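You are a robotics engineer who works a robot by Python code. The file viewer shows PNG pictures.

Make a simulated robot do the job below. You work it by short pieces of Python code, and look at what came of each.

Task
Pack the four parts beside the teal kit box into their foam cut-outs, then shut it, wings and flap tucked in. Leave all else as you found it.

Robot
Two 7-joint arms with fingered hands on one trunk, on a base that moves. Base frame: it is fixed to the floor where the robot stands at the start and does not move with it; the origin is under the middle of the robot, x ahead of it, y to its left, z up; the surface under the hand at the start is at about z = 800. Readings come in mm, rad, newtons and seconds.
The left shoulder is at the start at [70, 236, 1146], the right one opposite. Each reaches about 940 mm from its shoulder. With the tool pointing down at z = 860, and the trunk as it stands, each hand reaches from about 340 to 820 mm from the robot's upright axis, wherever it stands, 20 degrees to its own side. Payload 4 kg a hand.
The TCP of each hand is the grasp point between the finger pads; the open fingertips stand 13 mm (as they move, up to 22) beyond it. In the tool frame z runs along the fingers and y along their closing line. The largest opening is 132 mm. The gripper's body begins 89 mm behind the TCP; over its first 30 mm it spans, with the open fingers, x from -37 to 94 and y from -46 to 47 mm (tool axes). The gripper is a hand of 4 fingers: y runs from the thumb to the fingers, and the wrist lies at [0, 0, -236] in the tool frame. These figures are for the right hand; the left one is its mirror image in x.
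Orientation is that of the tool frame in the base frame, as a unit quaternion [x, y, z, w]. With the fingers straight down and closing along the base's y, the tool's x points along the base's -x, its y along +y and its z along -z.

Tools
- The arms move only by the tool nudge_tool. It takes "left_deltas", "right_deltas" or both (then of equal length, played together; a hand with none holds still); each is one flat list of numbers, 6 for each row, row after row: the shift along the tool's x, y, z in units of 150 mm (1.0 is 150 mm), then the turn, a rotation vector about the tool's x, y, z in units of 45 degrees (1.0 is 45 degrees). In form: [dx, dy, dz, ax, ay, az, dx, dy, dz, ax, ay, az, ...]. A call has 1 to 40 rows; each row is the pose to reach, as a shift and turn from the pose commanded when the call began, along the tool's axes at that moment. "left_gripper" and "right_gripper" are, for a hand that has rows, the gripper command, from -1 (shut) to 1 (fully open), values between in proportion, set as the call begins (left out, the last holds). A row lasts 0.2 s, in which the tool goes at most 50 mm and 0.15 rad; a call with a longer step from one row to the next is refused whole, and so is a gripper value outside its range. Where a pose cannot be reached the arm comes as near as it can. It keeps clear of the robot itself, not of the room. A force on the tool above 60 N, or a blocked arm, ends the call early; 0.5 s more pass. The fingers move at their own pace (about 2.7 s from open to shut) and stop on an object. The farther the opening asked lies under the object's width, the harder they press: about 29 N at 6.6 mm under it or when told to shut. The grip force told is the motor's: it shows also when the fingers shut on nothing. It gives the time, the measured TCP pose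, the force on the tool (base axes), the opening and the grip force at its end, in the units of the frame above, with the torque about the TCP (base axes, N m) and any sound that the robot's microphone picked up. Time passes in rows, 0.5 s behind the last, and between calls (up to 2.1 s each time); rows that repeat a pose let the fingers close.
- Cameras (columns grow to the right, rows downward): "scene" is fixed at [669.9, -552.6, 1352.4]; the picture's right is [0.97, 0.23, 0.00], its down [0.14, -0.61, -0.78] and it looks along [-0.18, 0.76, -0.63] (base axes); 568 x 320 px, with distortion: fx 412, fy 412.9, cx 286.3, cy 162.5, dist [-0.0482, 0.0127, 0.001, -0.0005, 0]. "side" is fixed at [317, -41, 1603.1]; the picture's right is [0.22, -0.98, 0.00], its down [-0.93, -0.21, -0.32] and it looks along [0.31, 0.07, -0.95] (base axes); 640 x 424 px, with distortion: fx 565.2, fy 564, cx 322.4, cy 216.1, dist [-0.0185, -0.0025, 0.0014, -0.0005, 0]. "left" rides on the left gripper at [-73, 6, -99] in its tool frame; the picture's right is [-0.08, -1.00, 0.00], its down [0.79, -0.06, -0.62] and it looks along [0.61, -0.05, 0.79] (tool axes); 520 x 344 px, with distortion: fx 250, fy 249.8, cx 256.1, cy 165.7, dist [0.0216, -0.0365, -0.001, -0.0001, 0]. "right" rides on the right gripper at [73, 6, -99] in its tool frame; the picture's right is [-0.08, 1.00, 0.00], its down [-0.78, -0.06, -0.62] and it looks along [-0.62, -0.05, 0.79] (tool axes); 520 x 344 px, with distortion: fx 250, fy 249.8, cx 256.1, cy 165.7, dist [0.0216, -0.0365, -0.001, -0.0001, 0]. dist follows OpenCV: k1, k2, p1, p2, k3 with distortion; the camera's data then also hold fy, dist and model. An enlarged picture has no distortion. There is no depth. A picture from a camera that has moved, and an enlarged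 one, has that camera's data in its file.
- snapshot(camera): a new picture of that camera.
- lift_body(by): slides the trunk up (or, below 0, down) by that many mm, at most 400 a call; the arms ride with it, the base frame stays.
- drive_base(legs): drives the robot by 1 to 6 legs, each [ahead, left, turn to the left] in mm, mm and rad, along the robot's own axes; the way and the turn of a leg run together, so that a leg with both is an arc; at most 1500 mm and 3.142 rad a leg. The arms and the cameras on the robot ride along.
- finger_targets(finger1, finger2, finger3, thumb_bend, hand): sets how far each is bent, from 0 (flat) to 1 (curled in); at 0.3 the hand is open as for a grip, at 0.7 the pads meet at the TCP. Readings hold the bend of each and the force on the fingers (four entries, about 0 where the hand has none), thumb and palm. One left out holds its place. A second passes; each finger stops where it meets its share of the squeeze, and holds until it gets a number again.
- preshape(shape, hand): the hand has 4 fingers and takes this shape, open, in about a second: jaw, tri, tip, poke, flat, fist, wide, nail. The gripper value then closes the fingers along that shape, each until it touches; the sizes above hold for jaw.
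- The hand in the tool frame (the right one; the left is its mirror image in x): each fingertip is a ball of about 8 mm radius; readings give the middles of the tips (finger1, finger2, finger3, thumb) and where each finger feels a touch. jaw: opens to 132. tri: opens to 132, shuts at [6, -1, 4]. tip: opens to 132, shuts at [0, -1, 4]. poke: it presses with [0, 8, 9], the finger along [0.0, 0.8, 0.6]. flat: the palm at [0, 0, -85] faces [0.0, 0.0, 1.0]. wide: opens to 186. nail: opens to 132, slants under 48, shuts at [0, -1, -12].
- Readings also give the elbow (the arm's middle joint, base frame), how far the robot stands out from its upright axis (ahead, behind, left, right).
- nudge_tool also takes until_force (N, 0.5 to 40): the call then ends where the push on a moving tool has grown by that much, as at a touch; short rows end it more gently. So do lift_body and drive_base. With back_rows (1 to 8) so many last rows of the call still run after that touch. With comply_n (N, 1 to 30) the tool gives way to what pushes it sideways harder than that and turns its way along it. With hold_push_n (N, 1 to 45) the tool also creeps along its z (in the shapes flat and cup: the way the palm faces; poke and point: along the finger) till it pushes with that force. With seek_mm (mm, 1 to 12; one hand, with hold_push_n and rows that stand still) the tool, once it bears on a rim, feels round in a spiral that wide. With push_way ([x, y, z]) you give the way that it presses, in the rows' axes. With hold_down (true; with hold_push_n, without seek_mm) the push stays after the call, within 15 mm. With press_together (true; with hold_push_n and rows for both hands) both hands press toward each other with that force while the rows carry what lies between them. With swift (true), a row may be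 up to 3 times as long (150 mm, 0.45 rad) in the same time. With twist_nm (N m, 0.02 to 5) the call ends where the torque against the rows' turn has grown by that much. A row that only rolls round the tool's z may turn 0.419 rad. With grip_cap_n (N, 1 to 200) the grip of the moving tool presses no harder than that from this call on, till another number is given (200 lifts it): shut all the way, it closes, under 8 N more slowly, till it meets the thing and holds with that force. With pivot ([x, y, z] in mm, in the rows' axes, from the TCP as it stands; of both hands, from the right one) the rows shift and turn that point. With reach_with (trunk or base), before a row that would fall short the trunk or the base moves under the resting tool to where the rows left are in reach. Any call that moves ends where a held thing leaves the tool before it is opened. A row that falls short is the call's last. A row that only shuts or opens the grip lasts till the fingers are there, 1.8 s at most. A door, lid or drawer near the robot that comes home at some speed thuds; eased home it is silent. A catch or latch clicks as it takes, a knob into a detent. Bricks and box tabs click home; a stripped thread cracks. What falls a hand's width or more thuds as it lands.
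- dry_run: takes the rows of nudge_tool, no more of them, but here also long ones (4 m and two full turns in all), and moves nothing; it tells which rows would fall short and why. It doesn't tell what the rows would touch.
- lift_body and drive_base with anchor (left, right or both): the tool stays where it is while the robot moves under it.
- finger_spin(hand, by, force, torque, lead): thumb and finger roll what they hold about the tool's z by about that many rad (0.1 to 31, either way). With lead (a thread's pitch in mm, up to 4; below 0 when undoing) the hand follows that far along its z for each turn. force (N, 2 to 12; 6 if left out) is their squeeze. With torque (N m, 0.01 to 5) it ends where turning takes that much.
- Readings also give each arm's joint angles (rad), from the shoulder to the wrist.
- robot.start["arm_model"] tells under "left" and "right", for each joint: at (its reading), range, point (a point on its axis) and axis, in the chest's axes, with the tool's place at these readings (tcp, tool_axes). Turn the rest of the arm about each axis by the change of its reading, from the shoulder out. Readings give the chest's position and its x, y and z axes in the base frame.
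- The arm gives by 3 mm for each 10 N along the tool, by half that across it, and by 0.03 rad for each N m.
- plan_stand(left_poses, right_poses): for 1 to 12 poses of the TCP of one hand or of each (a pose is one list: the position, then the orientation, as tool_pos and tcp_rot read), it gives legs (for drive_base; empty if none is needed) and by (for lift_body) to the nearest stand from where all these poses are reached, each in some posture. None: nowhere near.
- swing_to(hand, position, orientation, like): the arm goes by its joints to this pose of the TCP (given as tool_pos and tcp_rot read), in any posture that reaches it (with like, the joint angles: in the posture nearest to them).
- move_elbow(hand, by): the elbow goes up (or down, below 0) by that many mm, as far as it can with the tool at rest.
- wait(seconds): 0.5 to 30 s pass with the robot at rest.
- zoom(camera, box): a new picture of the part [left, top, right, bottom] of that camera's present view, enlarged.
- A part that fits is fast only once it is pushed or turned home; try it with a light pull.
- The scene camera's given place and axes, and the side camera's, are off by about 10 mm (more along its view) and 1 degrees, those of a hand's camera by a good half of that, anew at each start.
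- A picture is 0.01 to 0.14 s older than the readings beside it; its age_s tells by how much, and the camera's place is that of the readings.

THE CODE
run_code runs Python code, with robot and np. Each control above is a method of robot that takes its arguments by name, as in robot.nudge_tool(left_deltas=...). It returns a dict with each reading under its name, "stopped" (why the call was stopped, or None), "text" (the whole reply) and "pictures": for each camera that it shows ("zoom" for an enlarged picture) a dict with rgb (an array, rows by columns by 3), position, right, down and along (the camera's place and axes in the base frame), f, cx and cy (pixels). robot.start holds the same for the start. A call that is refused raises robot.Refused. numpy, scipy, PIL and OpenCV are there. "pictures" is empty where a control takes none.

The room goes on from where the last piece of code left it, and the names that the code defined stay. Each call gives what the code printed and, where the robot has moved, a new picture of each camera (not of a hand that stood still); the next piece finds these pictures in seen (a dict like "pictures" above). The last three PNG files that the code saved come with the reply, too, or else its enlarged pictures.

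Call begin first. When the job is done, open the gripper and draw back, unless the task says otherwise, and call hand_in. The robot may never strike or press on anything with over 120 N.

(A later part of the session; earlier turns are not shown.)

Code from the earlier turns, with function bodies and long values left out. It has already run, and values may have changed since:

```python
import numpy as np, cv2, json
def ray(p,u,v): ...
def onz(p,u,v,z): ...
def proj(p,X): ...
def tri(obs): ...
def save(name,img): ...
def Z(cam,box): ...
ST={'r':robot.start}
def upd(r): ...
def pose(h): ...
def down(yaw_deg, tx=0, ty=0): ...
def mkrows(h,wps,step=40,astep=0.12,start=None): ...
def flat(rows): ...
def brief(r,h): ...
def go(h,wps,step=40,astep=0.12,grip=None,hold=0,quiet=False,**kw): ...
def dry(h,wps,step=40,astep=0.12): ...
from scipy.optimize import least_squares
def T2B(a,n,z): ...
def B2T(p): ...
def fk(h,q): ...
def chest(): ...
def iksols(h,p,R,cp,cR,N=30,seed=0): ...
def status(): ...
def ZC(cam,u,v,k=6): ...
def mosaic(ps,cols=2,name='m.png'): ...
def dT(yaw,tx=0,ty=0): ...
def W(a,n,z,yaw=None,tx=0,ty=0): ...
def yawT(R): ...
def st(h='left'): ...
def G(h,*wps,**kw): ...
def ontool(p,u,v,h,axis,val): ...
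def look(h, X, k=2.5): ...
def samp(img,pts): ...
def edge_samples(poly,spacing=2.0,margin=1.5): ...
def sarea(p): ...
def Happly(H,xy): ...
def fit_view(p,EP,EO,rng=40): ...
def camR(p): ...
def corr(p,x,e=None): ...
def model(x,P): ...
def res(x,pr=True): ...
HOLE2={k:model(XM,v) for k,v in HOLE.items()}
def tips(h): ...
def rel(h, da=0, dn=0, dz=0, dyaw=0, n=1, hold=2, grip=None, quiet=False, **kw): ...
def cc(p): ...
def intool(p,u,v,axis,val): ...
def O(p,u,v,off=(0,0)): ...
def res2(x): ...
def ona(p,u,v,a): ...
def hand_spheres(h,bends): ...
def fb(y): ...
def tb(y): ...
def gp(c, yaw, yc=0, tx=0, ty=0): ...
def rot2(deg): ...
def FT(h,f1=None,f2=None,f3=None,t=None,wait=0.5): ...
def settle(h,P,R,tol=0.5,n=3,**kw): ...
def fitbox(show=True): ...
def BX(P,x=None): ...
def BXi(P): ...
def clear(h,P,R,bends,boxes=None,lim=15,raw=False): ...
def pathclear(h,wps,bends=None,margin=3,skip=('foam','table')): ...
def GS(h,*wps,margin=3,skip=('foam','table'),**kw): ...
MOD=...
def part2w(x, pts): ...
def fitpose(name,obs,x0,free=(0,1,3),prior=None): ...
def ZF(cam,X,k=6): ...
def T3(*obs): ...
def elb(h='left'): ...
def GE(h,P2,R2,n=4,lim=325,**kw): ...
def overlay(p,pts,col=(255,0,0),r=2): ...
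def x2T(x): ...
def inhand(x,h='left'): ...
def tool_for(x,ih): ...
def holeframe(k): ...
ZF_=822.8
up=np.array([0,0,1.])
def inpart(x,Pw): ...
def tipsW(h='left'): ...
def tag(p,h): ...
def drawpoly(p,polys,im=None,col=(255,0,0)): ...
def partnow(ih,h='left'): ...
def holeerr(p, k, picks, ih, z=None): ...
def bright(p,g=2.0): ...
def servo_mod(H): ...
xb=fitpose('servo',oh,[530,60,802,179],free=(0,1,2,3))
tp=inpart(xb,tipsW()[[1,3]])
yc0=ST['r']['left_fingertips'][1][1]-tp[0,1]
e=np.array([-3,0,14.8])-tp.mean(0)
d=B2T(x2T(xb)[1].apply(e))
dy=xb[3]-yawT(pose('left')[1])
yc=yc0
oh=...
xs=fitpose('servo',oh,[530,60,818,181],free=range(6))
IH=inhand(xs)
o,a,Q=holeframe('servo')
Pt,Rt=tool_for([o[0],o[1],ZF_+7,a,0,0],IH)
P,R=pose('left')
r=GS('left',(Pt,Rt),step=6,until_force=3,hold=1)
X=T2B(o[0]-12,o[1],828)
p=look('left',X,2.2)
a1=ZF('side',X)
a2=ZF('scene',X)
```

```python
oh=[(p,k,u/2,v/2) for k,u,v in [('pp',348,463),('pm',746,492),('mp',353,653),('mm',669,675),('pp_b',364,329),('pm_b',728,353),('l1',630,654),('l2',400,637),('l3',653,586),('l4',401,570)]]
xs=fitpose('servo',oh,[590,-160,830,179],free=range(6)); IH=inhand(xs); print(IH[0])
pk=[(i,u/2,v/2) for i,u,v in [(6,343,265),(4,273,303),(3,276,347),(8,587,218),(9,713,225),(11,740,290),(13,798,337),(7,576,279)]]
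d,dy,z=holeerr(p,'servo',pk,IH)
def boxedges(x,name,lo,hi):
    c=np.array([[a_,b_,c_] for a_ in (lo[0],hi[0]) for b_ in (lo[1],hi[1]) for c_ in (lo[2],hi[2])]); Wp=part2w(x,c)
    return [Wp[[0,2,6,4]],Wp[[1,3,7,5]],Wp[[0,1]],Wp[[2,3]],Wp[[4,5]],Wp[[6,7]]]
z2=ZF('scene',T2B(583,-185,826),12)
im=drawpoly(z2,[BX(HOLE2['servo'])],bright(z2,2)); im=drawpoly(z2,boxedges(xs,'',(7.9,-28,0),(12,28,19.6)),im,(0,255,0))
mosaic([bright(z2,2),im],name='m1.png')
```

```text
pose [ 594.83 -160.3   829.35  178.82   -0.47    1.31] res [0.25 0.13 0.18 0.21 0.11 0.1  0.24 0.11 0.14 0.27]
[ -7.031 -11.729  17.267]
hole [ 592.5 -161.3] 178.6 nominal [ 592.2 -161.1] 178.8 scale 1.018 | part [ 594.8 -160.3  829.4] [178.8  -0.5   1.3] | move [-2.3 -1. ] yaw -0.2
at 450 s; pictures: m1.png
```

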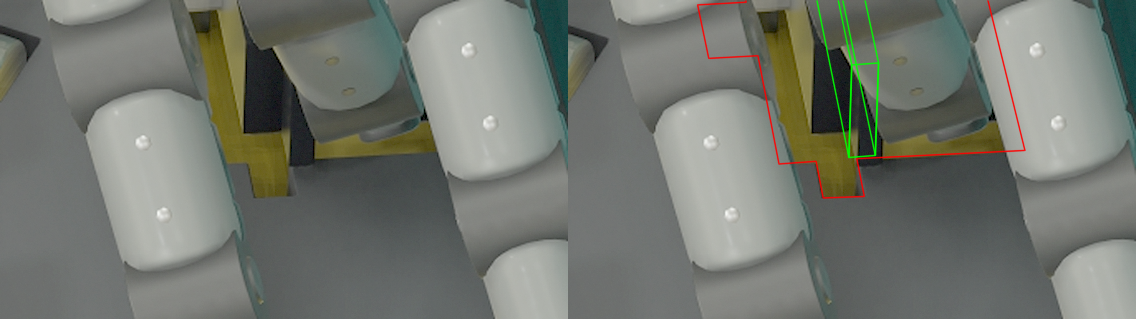

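```python
IH=inhand(xs+np.array([1.3,0,-0.9,0,0,0]))
r=rel('left',-3.5,-1.0,-3.5,dyaw=-0.2,n=3,until_force=2.5)
p=look('left',X,2.2); z2=ZF('scene',T2B(583,-185,826),12)
save('m1.png',cv2.resize(bright(p,1.7),None,fx=2,fy=2,interpolation=cv2.INTER_CUBIC)); save('m2.png',bright(z2,2))
```

```text
left [ 589.7 -174.9  844.4] yaw 176.0 F [-0.8 -0.1 -0.8] T [ 0.01 -0.   -0.01] ff [0.0, 4.3, 0.0, 0.0, 4.2, 0.0] w 128.9 g 3.9  left_touch: [-, [0.3, 10.3, 6.2], -, [0.2, -30.9, 2.8]]
at 451 s; pictures: scene, left, side, m1.png, m2.png
```

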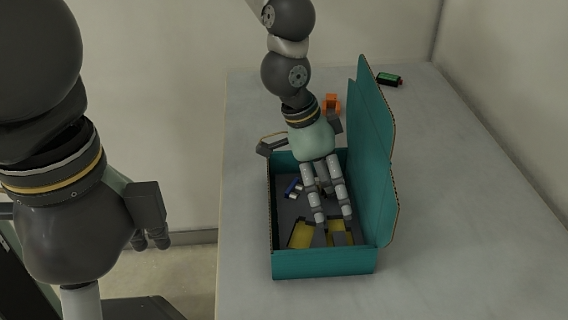

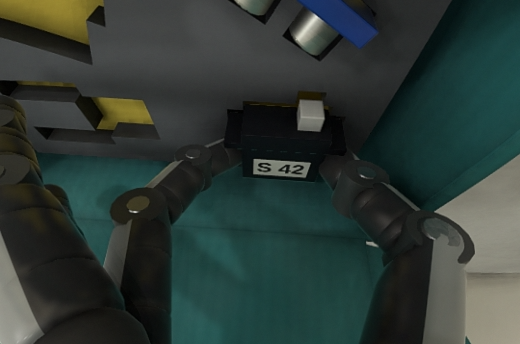

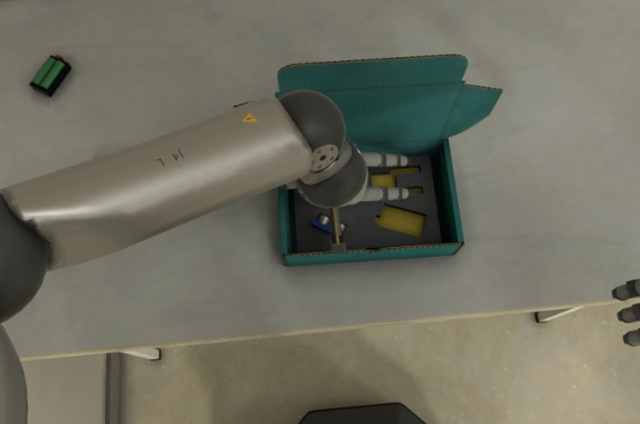

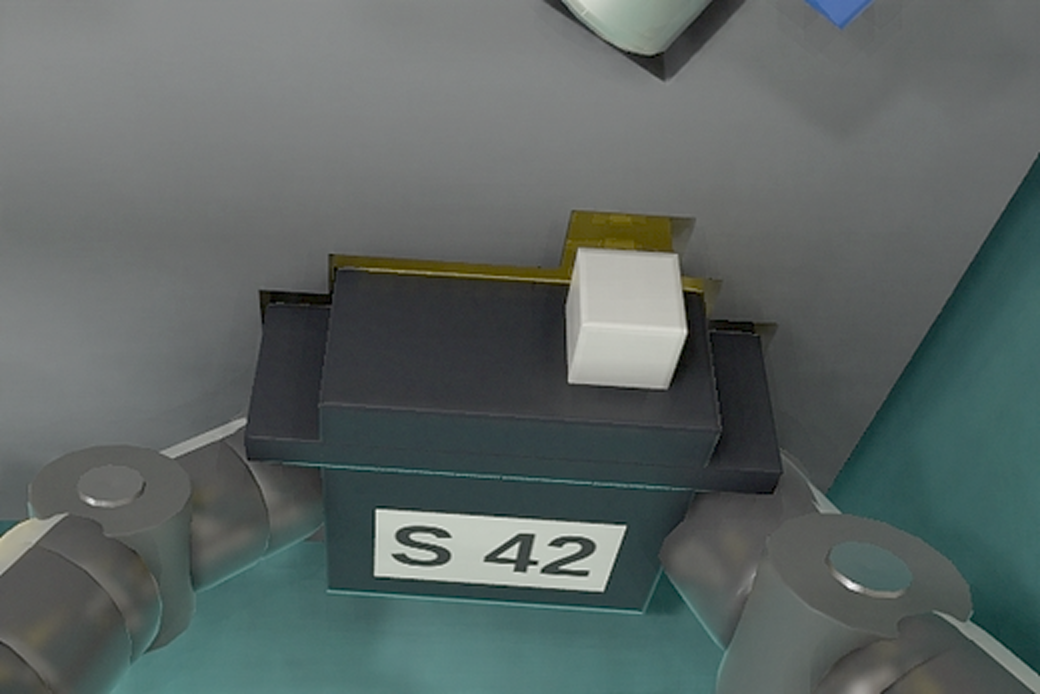

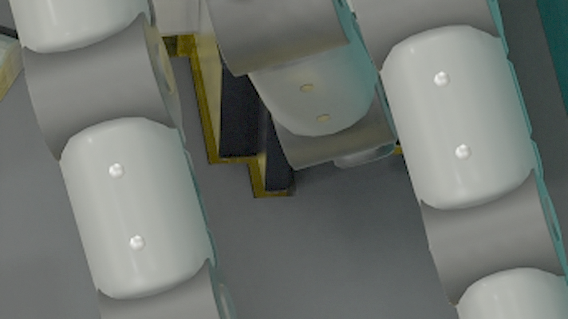

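```python
r=rel('left',-0.1,0.5,-0.5,n=1,hold=0)
r=rel('left',0,0,-7,n=7,hold=0,until_force=2.5); print(B2T(partnow(IH)[0]),tips('left'))
p=look('left',X,2.2); z2=ZF('scene',T2B(583,-185,826),12)
mosaic([bright(p,1.7),bright(z2,2)],name='m1.png')
```

```text
left [ 589.6 -172.6  843.4] yaw 176.0 F [-0.9 -0.4 -0.8] T [-0.02  0.01  0.05] ff [0.0, 4.3, 0.0, 0.0, 4.3, 0.0] w 128.9 g 4.3  left_touch: [-, [0.1, 10.3, 5.9], -, [0.3, -30.9, 2.9]]
left [ 589.  -172.2  839.3] yaw 176.1 F [ 0.1 -0.4  0.1] T [ 0.05 -0.02 -0.01] ff [0.1, 4.0, 0.1, 0.1, 5.4, 0.0] w 129.7 g 4.4 stopped in row 7 (left hand): the force on the tool changed by as much as was asked; the commanded pose now lies on the row's line, as far along as the tool got left_touch: [-, [0.2, 9.8, 5.8], -, [-0.7, -33.6, 6.2]]
[ 590.179 -161.001  819.455] [[ 555.448 -273.501  847.045]
 [ 589.68  -187.388  833.643]
 [ 598.926 -275.576  861.936]
 [ 593.394 -132.874  834.333]]
at 454 s; pictures: scene, left, side, m1.png
```

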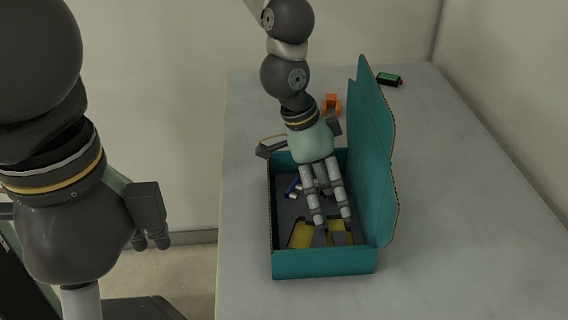

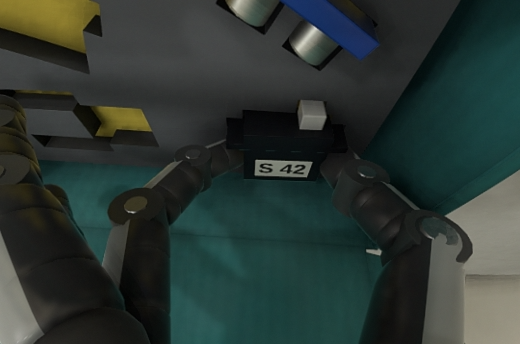

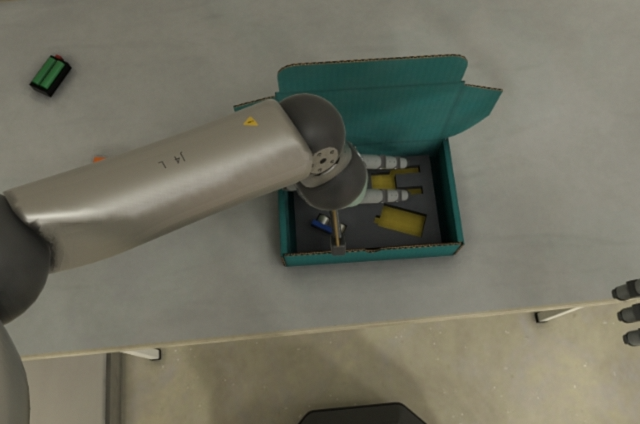

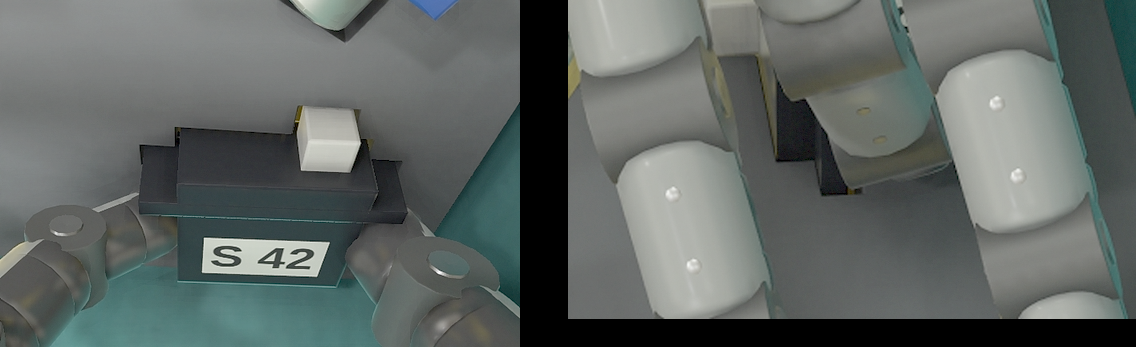

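```python
r=rel('left',dz=0.6,hold=0)
r=FT('left',f2=.595,t=.505,wait=1.5)
r=rel('left',dz=15,n=5,until_force=2.5)
r=rel('left',da=-15,dz=50,n=5)
p=look('left',X,2.6); a2=ZF('scene',X)
mosaic([bright(p,1.4),bright(a2,1.4)],name='m1.png')
```

```text
left [ 588.9 -172.4  839.1] yaw 176.0 F [-0.4 -0.3  0. ] T [-0.01  0.03  0.04] ff [0.0, 5.1, 0.0, 0.0, 5.2, 0.1] w 128.7 g 4.9  left_touch: [-, [0.0, 9.6, 5.9], -, [0.1, -29.0, 3.7]]
bend [0.0, 0.59, 0.0, 0.5] tips [[-23.4, 103.5, -13.4], [0.3, 25.8, 5.5], [22.6, 103.0, -13.0], [-1.0, -43.1, 2.9]] ff [0.0, 0.0, 0.0, 0.1, 0.1, 0.0] touch None F [ 0.1 -0.3  0.8]
left [ 588.8 -172.4  853.6] yaw 175.5 F [-0.7 -0.1  0.3] T [0.02 0.02 0.02] ff [0.0, 0.0, 0.0, 0.1, 0.1, 0.0] w 133.7 g 0.0 
left [ 573.5 -173.5  905.1] yaw 175.6 F [0.3 0.  1. ] T [ 0.01  0.01 -0.02] ff [0.0, 0.1, 0.1, 0.0, 0.0, 0.1] w 133.7 g 0.1
at 461 s; pictures: scene, left, side, m1.png
```

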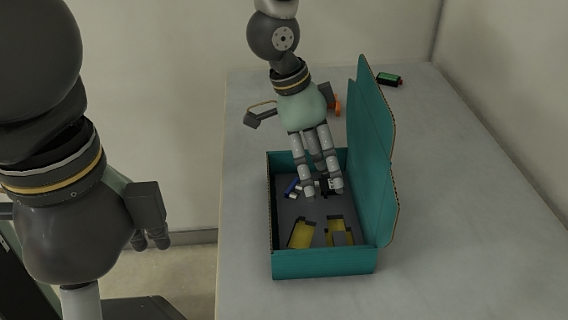

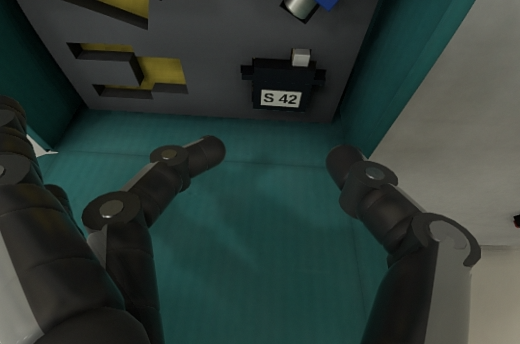

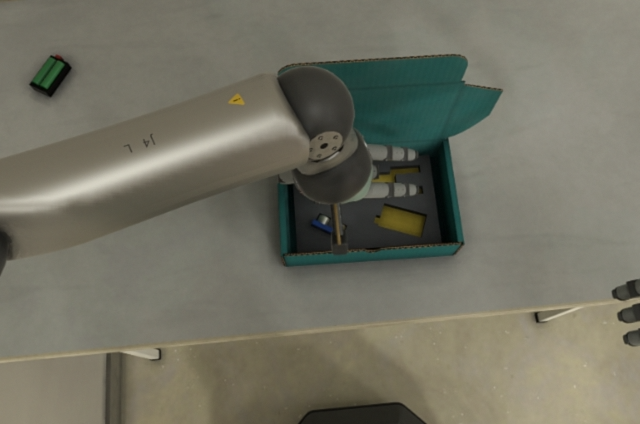

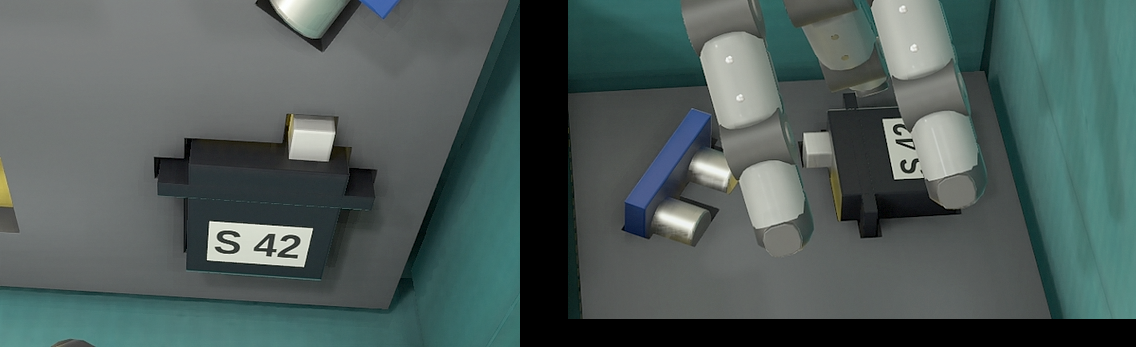

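```python
o,a,Q=holeframe('fork')
for yc,bo,ty in ((18,.15,18),(18,.2,18),(14,.2,18),(20,.15,18)):
    P_,R_=gp((o[0],o[1],ZF_-5+17.5),a+270,yc,0,ty); print(yc,bo,clear('left',P_,R_,[bo,fb(yc+25),bo,tb(yc-25)],lim=10))
GS('left',W(540,-150,930,176,0,15),W(530,60,910,172,0,18))
r=FT('left',.17,fb(18+25+8),.17,tb(18-25-8),wait=2)
MOD['fork']={'mm':(-17,-14,22.5),'mp':(-17,14,22.5),'pm':(17,-14,22.5),'pp':(17,14,22.5)}
xs=np.array([653.9,167.2,802.1,-100.6,0,0])
cpt=B2T(part2w(xs,[(0,0,17)]))[0]
Pg,Rg=gp(cpt,xs[3]+270,18,0,18)
GE('left',Pg+[0,0,28],Rg,n=3,lim=330,step=15)
X=T2B(*cpt)+T2B(0,-20,0)
p=look('left',X,2); a1=ZF('side',X); a2=ZF('scene',X)
save('m1.png',cv2.resize(bright(p,1.3),None,fx=2,fy=2,interpolation=cv2.INTER_CUBIC))
```

```text
18 0.15 [('right/f1tip', 4.7), ('right/f3tip', 4.6), ('foam/f1tip', 4.0), ('foam/f2tip', 3.5), ('foam/thtip', 5.0)]
18 0.2 [('right/f1tip', 9.7), ('right/f3tip', 9.6), ('foam/f1tip', 1.2), ('foam/f2tip', 3.5), ('foam/thtip', 5.0)]
14 0.2 [('right/f1tip', 5.7), ('right/f3tip', 5.6), ('foam/f1tip', 1.2), ('foam/f2tip', 3.5), ('foam/thtip', 3.2)]
20 0.15 [('right/f1tip', 6.7), ('right/f3tip', 6.6), ('foam/f1tip', 4.0), ('foam/f2tip', 3.5), ('foam/thtip', 5.9)]
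left tcpT [528.302  62.926 908.1  ] yaw 172.1 zT [ 0.303 -0.047 -0.952] elbowT [ 288.93   306.097 1302.3  ] q [1.489, 0.984, -1.866, 1.955, -1.009, -0.396, 0.745] F [-0.069  0.758  0.   ] w 133.7 g 0.1 stop None
bend [0.17, 0.44, 0.17, 0.66] tips [[-22.2, 87.7, -1.2], [0.3, 51.1, 4.5], [23.6, 86.2, -0.9], [0.1, -17.2, 4.2]] ff [0.1, 0.0, 0.0, 0.0, 0.1, 0.1] touch None F [ 0.1 -0.1 -0.2]
left tcpT [655.454 184.693 850.   ] yaw 169.7 zT [ 0.305 -0.052 -0.951] elbowT [ 315.59  272.62 1280.8 ] q [1.417, 0.859, -1.922, 1.262, -0.787, -0.044, 0.253] F [-0.575  0.818  0.   ] w 92.1 g 0.2 stop None
at 470 s; pictures: scene, left, side, m1.png
```

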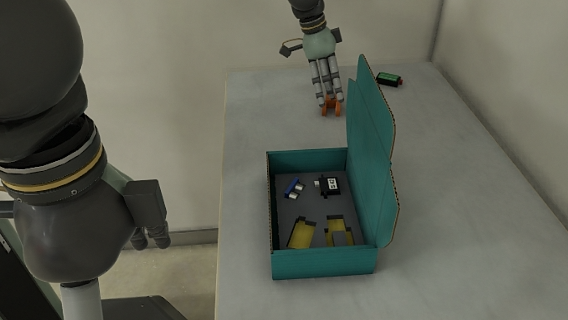

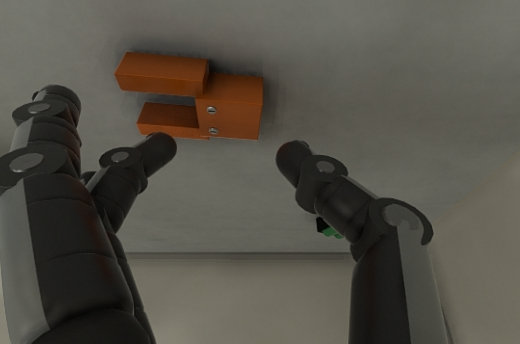

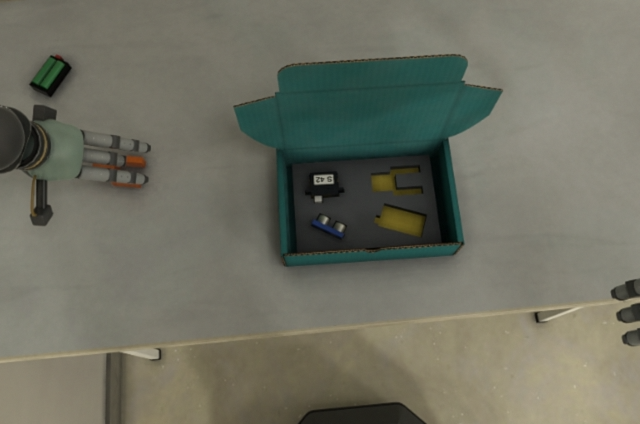

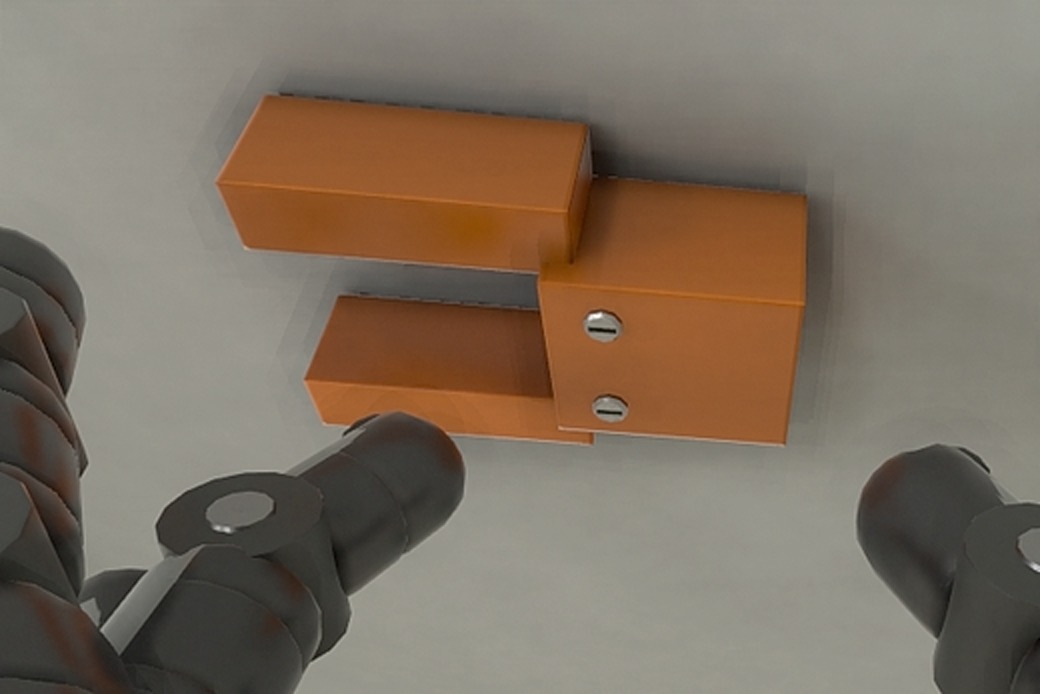

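```python
def fork_mod(Hb,Hp,x0=13.5):
    return {'mm':(-17,-14.1,Hb),'mp':(-17,14.1,Hb),'pm':(17,-14.1,Hb),'pp':(17,14.1,Hb),'mm_b':(-17,-14.1,0),'no_t':(55.4,-22,Hp),'no_tb':(55.4,-22,0),'no_r':(x0,-22,Hp),'no_rb':(x0,-22,0),'ni_t':(55.4,-12.3,Hp),'fi_t':(55.4,12.3,Hp),'fi_tb':(55.4,12.3,0),'fo_t':(55.4,22,Hp),'fo_r':(x0,22,Hp)}
oh=[(p,k,u/2,v/2) for k,u,v in [('pm',539,280),('mm',805,303),('mp',785,445),('pp',560,429),('mm_b',807,195),('no_t',217,182),('no_tb',266,96),('no_r',567,211),('no_rb',588,124),('ni_t',245,249),('fi_t',304,378),('fi_tb',339,295),('fo_t',324,424),('fo_r',593,444)]]
def f(x):
    M=fork_mod(*x[4:7]); return np.concatenate([proj(cc(q),part2w(x[:4],M[k]))[0]-[u,v] for q,k,u,v in oh])
s=least_squares(f,[654,167,802,-100.6,22.5,18,13.5]); print(s.x,np.abs(s.fun).max())
MOD['fork']=fork_mod(*s.x[4:7]); xs=fitpose('fork',oh,s.x[:4],free=(0,1,2,3))
cpt=B2T(part2w(xs,[(0,0,16.5)]))[0]; print(cpt)
Pg,Rg=gp(cpt,xs[3]+270,18,0,18)
r=GS('left',(Pg,Rg),step=4,hold=2,until_force=2.5); print(tips('left'))
p=look('left',X,2); a1=ZF('side',X); a2=ZF('scene',X)
save('m1.png',cv2.resize(bright(p,1.3),None,fx=2,fy=2,interpolation=cv2.INTER_CUBIC))
mosaic([a1,a2],name='m2.png')
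```

```text
[ 652.421  167.638  802.222 -100.977   22.505   18.542   13.278] 1.1499914154438216
pose [ 652.41  167.65  802.25 -101.      0.      0.  ] res [0.18 0.07 0.08 0.21 0.05 0.07 0.14 0.14 0.05 0.28 0.34 0.11 0.11 0.1 ]
[652.406 167.646 818.755]
left tcpT [655.004 185.575 823.8  ] yaw 168.6 zT [ 0.303 -0.067 -0.951] elbowT [ 319.711  267.181 1265.   ] q [1.363, 0.831, -1.925, 1.196, -0.735, -0.016, 0.215] F [ 0.54  -0.281  0.5  ] w 92.1 g 0.0 stop None
[[616.555 103.844 818.585]
 [646.514 135.133 819.925]
 [659.636  96.744 832.5  ]
 [659.781 202.133 819.734]]
at 472 s; pictures: scene, left, side, m1.png, m2.png
```

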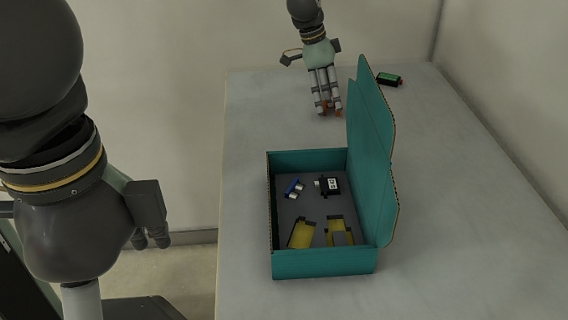

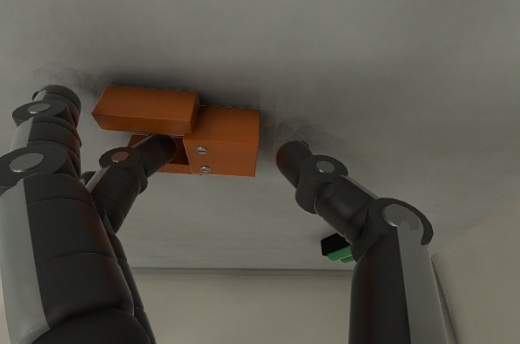

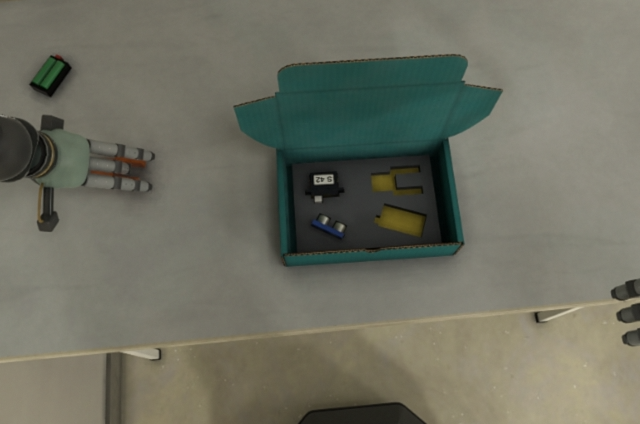

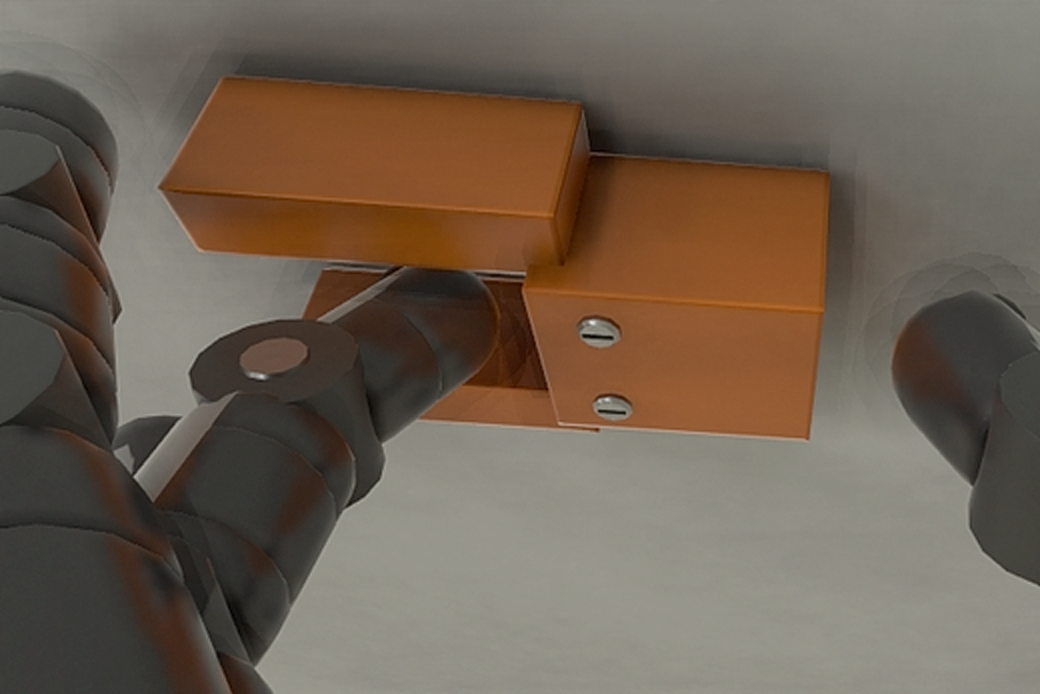

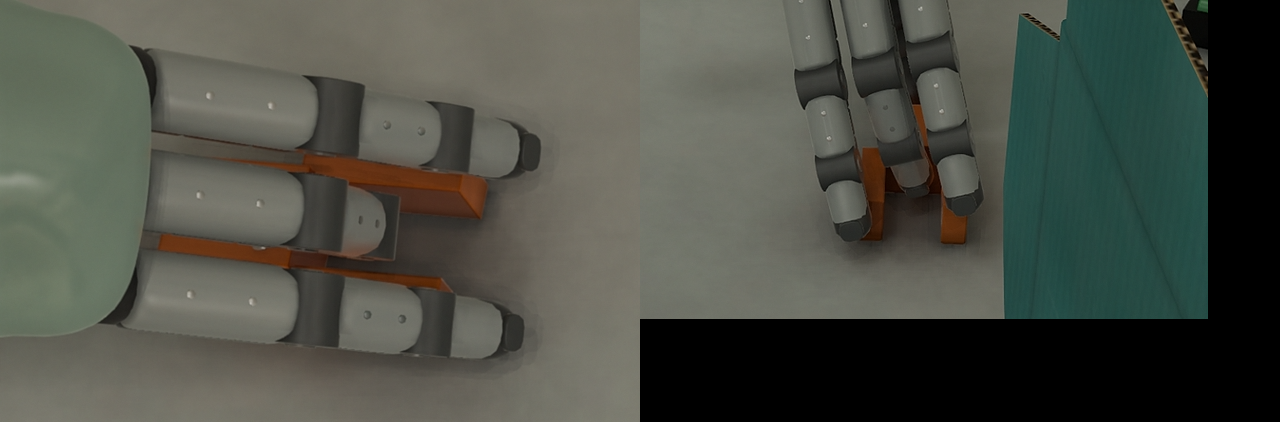

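```python
oh=[(p,k,u/2,v/2) for k,u,v in [('pm',523,288),('mm',824,312),('mp',808,440),('pp',560,425),('mm_b',831,172),('no_t',159,188),('no_tb',223,75),('no_r',554,217),('no_rb',583,102),('ni_t',200,251),('fo_r',599,432)]]
xb=fitpose('fork',oh,xs,free=(0,1,2,3)); tp=inpart(xb,tipsW()); print(tp)
yc=ST['r']['left_fingertips'][1][1]-tp[1,0]; print(yc)
e=np.array([0,0,16.8])-tp[[1,3]].mean(0); e[0]=0; d=B2T(x2T(xb)[1].apply(e)); print(d)
if np.linalg.norm(d)>1: r=rel('left',*d,hold=2)
def tb2(y): return tb(y) if y<-10 else 0.698+(y+10)/165
for df,dt in ((3,3),(0,0),(-2,-1.5),(-4,-2.2),(-5.5,-2.8)):
    r=FT('left',f2=fb(yc+25+df),t=tb2(yc-25-dt),wait=0.7)
    if min(r['left_finger forces'][1],r['left_finger forces'][4])>4.2: break
p0=look('left',X,2)
r=rel('left',dz=14,n=5); r=upd(robot.wait(seconds=2))
P,R=pose('left'); X=P+R.apply([0,38,5])
p=look('left',X,2); save('m1.png',cv2.resize(bright(p,1.3),None,fx=2,fy=2,interpolation=cv2.INTER_CUBIC))
```

```text
pose [ 652.05  167.38  802.52 -101.23    0.      0.  ] res [0.22 0.17 0.17 0.2  0.13 0.07 0.14 0.03 0.26 0.24 0.08]
[[ 69.229 -22.443  16.064]
 [ 32.705   0.849  17.404]
 [ 67.803  21.196  29.979]
 [-35.596   0.814  17.213]]
18.395235370127608
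[-0.816  0.162 -0.508]
bend [0.17, 0.46, 0.17, 0.7] tips [[-22.2, 87.7, -1.2], [-0.3, 47.7, 4.6], [23.6, 86.2, -0.9], [-0.7, -9.4, 4.4]] ff [0.1, 0.0, 0.1, 0.1, 0.1, 0.0] touch None F [-0.8 -1.  -0.7]
bend [0.17, 0.48, 0.17, 0.7] tips [[-22.2, 87.7, -1.2], [-0.3, 43.9, 5.0], [23.6, 86.2, -0.9], [-0.6, -7.5, 2.9]] ff [0.0, 0.0, 0.0, 0.1, 0.0, 0.1] touch None F [0.3 0.1 0.5]
bend [0.17, 0.48, 0.17, 0.71] tips [[-22.2, 87.7, -1.2], [0.0, 44.3, 5.3], [23.6, 86.2, -0.9], [0.5, -5.9, 1.8]] ff [0.0, 0.5, 0.0, 0.0, 0.8, 0.1] touch [None, [-0.6, 37.1, 4.5], None, [-0.6, 3.2, 1.6]] F [ 0.1 -0.8 -0.7]
bend [0.17, 0.49, 0.17, 0.71] tips [[-22.2, 87.7, -1.2], [0.5, 41.3, 6.4], [23.6, 86.2, -0.9], [0.0, -5.6, 0.1]] ff [0.1, 3.6, 0.1, 0.0, 3.3, 0.0] touch [None, [0.0, 35.9, 4.3], None, [-0.2, 2.2, 1.2]] F [-0.7  0.1 -0.3]
bend [0.17, 0.49, 0.17, 0.7] tips [[-22.2, 87.7, -1.2], [-0.3, 43.0, 5.4], [23.6, 86.2, -0.9], [-0.2, -5.6, 3.1]] ff [0.0, 4.6, 0.0, 0.0, 5.0, 0.1] touch [None, [0.4, 36.3, 4.8], None, [0.0, 2.3, 3.2]] F [-0.3 -0.   1.5]
left [655.6 186.1 838.7] yaw 168.8 F [-0.1 -0.1  0.3] T [ 0.02 -0.01  0.  ] ff [0.0, 4.6, 0.1, 0.0, 4.6, 0.1] w 80.5 g 4.1  left_touch: [-, [-0.2, 35.5, 5.7], -, [0.1, 2.5, 3.4]]
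at 484 s; pictures: scene, left, side, m1.png
```

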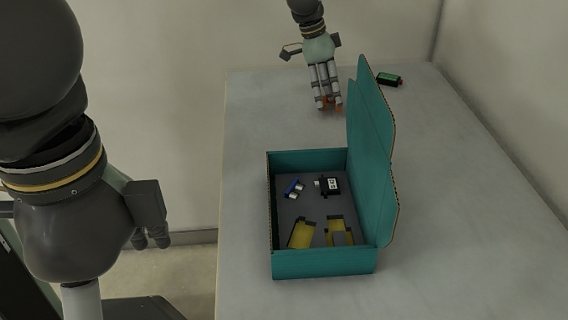

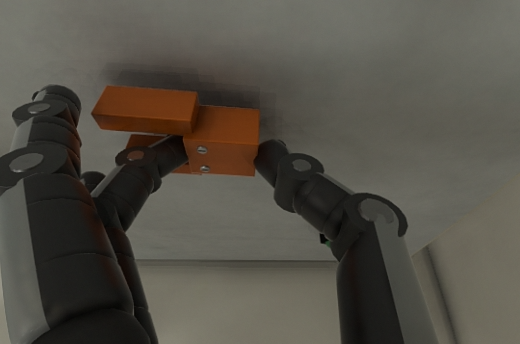

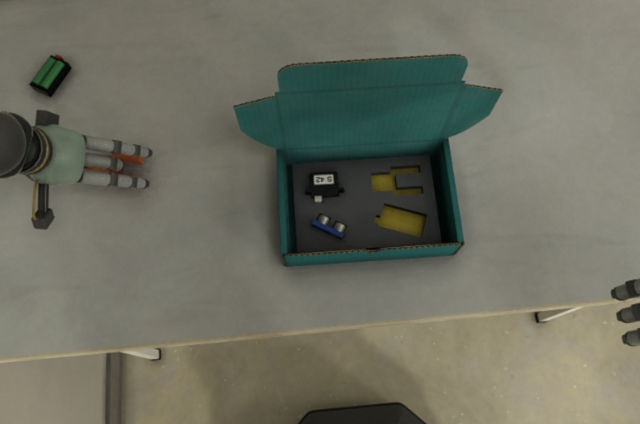

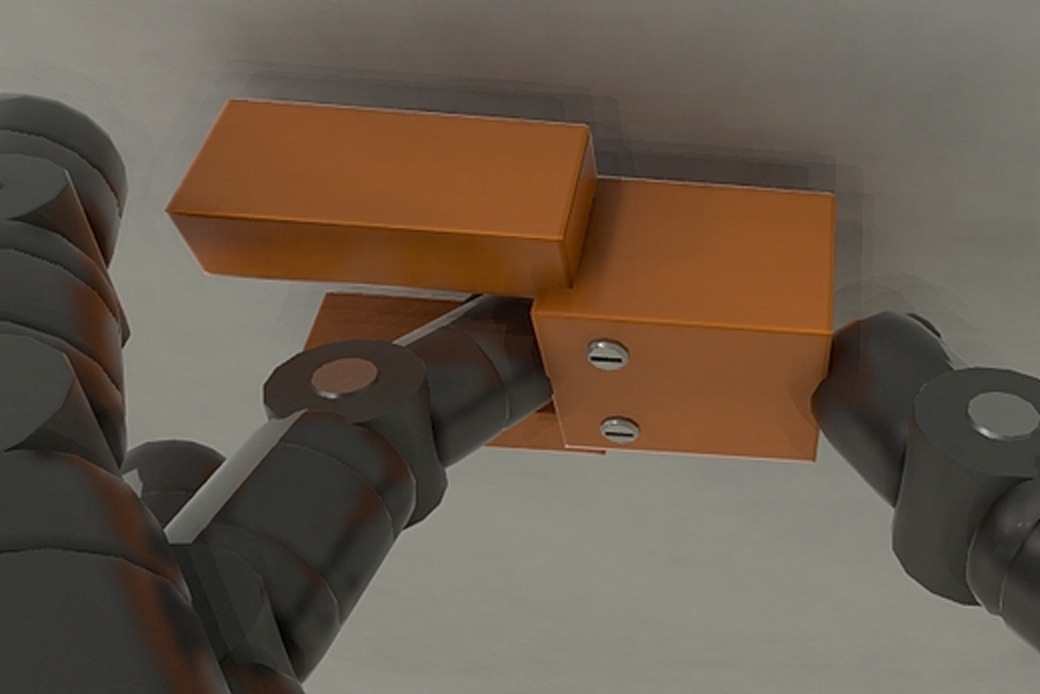

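```python
oh=[(p,k,u/2,v/2) for k,u,v in [('pm',531,311),('mm',833,334),('mp',816,461),('pp',565,447),('mm_b',836,195),('no_t',166,210),('no_tb',230,99),('no_r',562,240),('no_rb',588,125),('ni_t',207,273),('fo_r',605,455),('fi_tb',327,294)]]
xs=fitpose('fork',oh,[652,167,817,-101],free=range(6)); IH=inhand(xs); print(IH[0], inpart(xs,tipsW()[[1,3]]))
o,a,Q=holeframe('fork')
for dz in (60,7,-3,-5):
    Pt,Rt=tool_for([o[0],o[1],ZF_+dz,a,0,0],IH); print(dz,B2T(Pt),B2T(Rt.apply([0,0,1])),clear('left',Pt,Rt,ST['r']['left_bend'],lim=12))
Pt,Rt=tool_for([o[0],o[1],ZF_+6,a,0,0],IH); P,R=pose('left')
r=GS('left',(T2B(570,100,850),Rt),step=10); assert not r['stopped']
r=GS('left',(T2B(565,30,900),Rt),step=10); assert not r['stopped']
r=GS('left',(Pt+up*(900-Pt[2]),Rt),step=12); assert not r['stopped']
r=GS('left',(Pt,Rt),step=6,until_force=3,hold=1)
print(ST['r']['left_finger forces'])
X=T2B(o[0]-10,o[1]-20,828)
p=look('left',X,1.9); a1=ZF('side',X); a2=ZF('scene',X)
save('m1.png',cv2.resize(bright(p,1.5),None,fx=2,fy=2,interpolation=cv2.INTER_CUBIC))
mosaic([bright(a1,1.7),bright(a2,1.7)],name='m2.png')
```

```text
pose [ 652.68  167.52  816.75 -101.24    0.21   -0.3 ] res [0.14 0.24 0.18 0.26 0.06 0.07 0.11 0.12 0.27 0.21 0.07 0.07]
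[-5.934 18.619 20.931] [[ 24.388   0.618  16.499]
 [-24.211  -0.036  18.741]]
60 [ 589.587 -232.318  904.55 ] [ 0.307 -0.007 -0.952] [('lid/bracket', 10.5)]
7 [ 589.587 -232.318  851.55 ] [ 0.307 -0.007 -0.952] [('right/f1tip', 7.3), ('right/f3tip', 7.2), ('lid/bracket', 10.5)]
-3 [ 589.587 -232.318  841.55 ] [ 0.307 -0.007 -0.952] [('right/f1tip', 7.3), ('right/f3tip', 7.2), ('lid/bracket', 10.5), ('foam/f1tip', 4.9), ('foam/f2tip', 5.5), ('foam/thtip', 5.8)]
-5 [ 589.587 -232.318  839.55 ] [ 0.307 -0.007 -0.952] [('right/f1tip', 7.3), ('right/f3tip', 7.2), ('lid/bracket', 10.5), ('foam/f1tip', 2.9), ('foam/f2tip', 3.5), ('foam/thtip', 3.8)]
left tcpT [568.117 100.354 847.6  ] yaw 178.2 zT [ 0.311 -0.008 -0.95 ] elbowT [ 296.994  293.699 1275.   ] q [1.372, 0.927, -1.876, 1.703, -0.869, -0.386, 0.656] F [-0.1    0.663  0.4  ] w 80.5 g 4.4 stop None
left tcpT [568.024  29.2   901.6  ] yaw 178.8 zT [ 0.304 -0.003 -0.953] elbowT [ 333.352  261.592 1293.2  ] q [1.454, 0.806, -1.813, 1.803, -1.082, -0.408, 0.911] F [ 0.504  0.257 -0.1  ] w 80.5 g 4.5 stop None
left tcpT [ 590.248 -232.159  900.1  ] yaw 178.9 zT [ 0.309 -0.006 -0.951] elbowT [ 416.367   36.208 1271.8  ] q [1.422, 0.103, -1.751, 1.37, -1.241, -0.405, 1.225] F [-0.281 -0.54  -0.7  ] w 80.5 g 4.8 stop None
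left tcpT [ 589.368 -232.925  850.   ] yaw 178.4 zT [ 0.307 -0.009 -0.952] elbowT [ 408.99    29.036 1244.8  ] q [1.351, 0.077, -1.815, 1.286, -1.129, -0.428, 1.152] F [ 0.128 -0.252 -1.4  ] w 80.5 g 4.6 stop None
[0.0, 4.6, 0.1, 0.0, 4.7, 0.0]
at 497 s; pictures: scene, left, side, m1.png, m2.png
```

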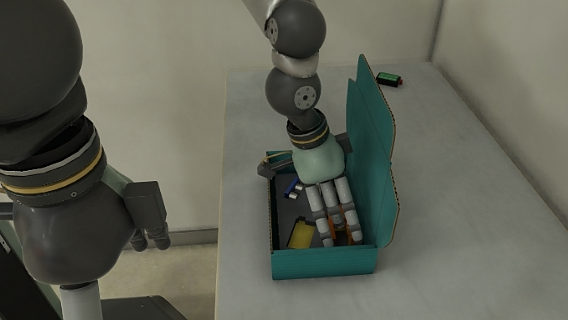

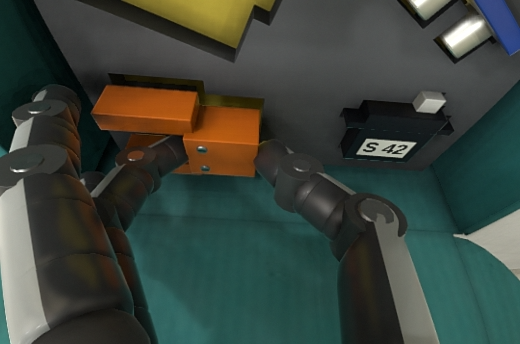

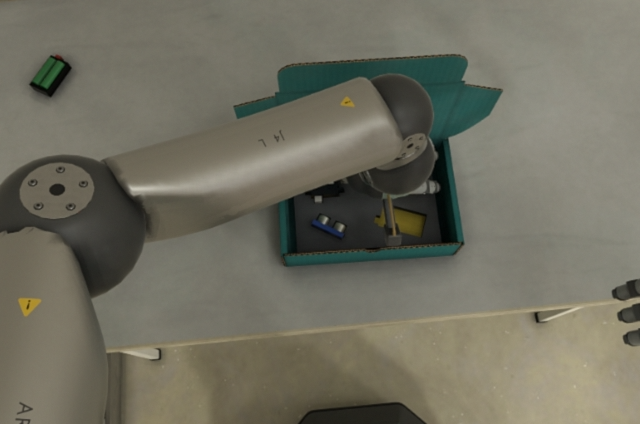

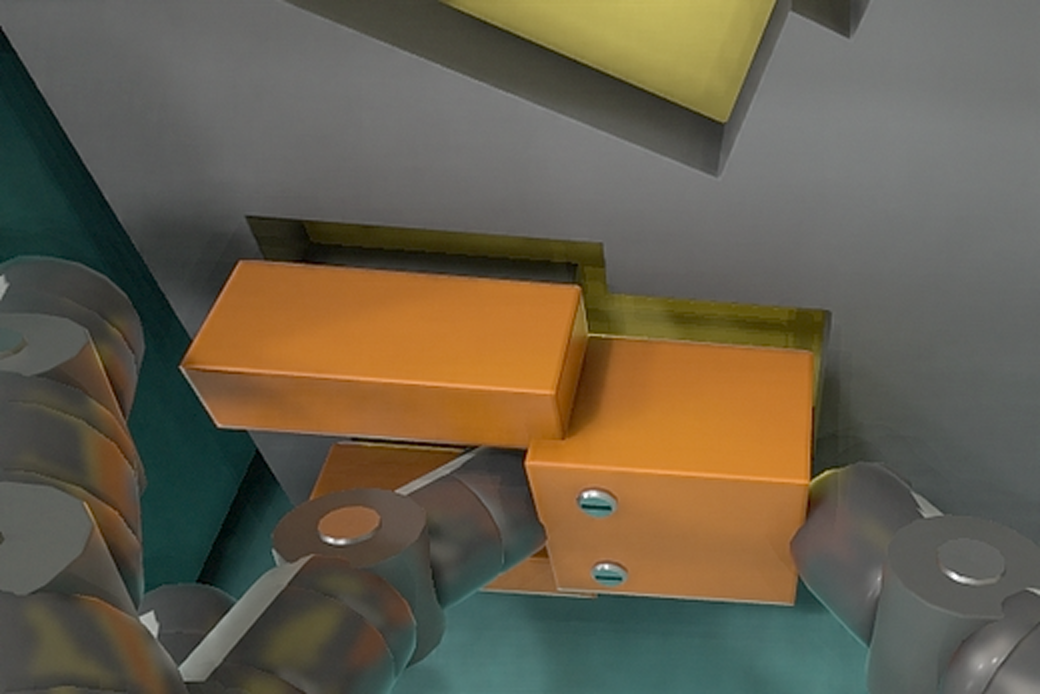

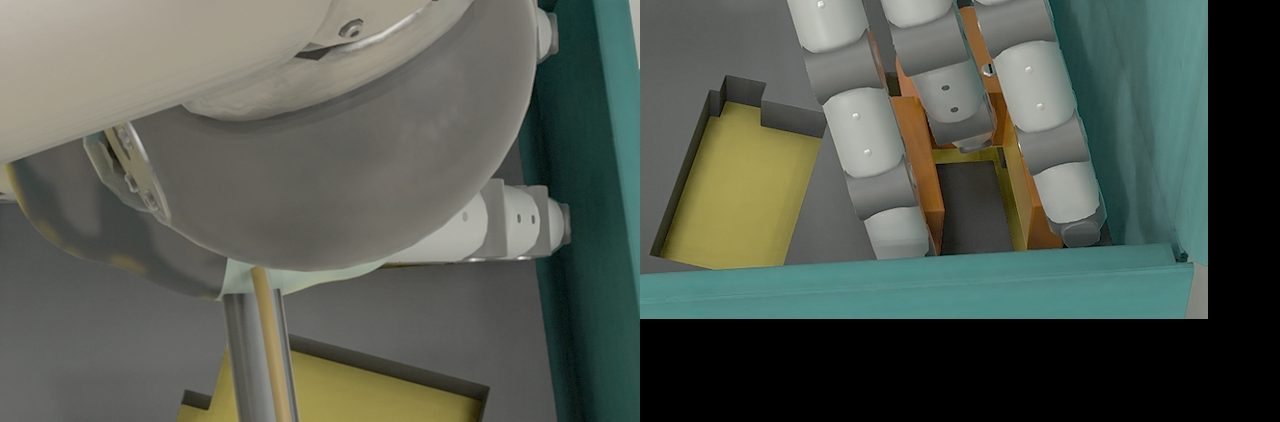

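```python
def holepnp(p,k,picks):
    o,a,Q=holeframe(k); x0=[o[0],o[1],ZF_,a]
    obs=[(p,inpart(x0,BX(HOLE2[kk])[i])[0]*[1,1,0],u,v) for kk,i,u,v in picks]
    return fitpose(None,obs,x0,free=(0,1,2,3))
oh=[(p,k,u/2,v/2) for k,u,v in [('pm',526,459),('mm',811,482),('mp',795,604),('pp',558,590),('mm_b',813,350),('no_t',180,366),('no_tb',240,261),('no_r',556,393),('no_rb',581,285),('ni_t',219,427),('fo_r',596,597),('fi_tb',334,442)]]
xs=fitpose('fork',oh,[590,-251,829,-91],free=range(6)); IH=inhand(xs); print(IH[0])
xh=holepnp(p,'fork',[(k,i,u/2,v/2) for k,i,u,v in [('fork',8,246,215),('fork',9,603,242),('fork',10,607,293),('fork',11,832,311),('bat',0,717,177),('bat',6,851,38)]])
d=xh-xs; print(d)
im=drawpoly(a2,[BX(HOLE2['fork'])],bright(a2,1.7))
for lo,hi in (((13.3,12.3,0),(55.4,22,18.5)),((13.3,-22,0),(55.4,-12.3,18.5))): im=drawpoly(a2,boxedges(xs,'',lo,hi),im,(0,255,0))
r=rel('left',d[0],d[1],d[2]+2,dyaw=d[3],n=3,until_force=2.5)
p=look('left',X,1.9); a2=ZF('scene',T2B(590,-280,826),9)
save('m1.png',cv2.resize(bright(p,1.5),None,fx=2,fy=2,interpolation=cv2.INTER_CUBIC)); mosaic([im,bright(a2,1.7)],name='m2.png')
```

```text
pose [ 589.3  -251.44  828.3   -91.57   -0.2     0.01] res [0.3  0.14 0.07 0.33 0.25 0.04 0.06 0.18 0.2  0.36 0.14 0.3 ]
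[-6.244 18.497 20.79 ]
pose [ 588.89 -250.95  822.01  -91.68    0.      0.  ] res [0.11 0.21 0.22 0.1  0.07 0.13]
[-0.413  0.487 -6.295 -0.116  0.196 -0.014]
left [ 588.4 -233.1  846.7] yaw 178.4 F [ 0.1 -0.3  0. ] T [ 0.01 -0.    0.03] ff [0.0, 4.7, 0.0, 0.0, 4.6, 0.0] w 80.5 g 4.5  left_touch: [-, [0.3, 37.4, 5.2], -, [0.0, 2.4, 3.4]]
at 498 s; pictures: scene, left, side, m1.png, m2.png
```

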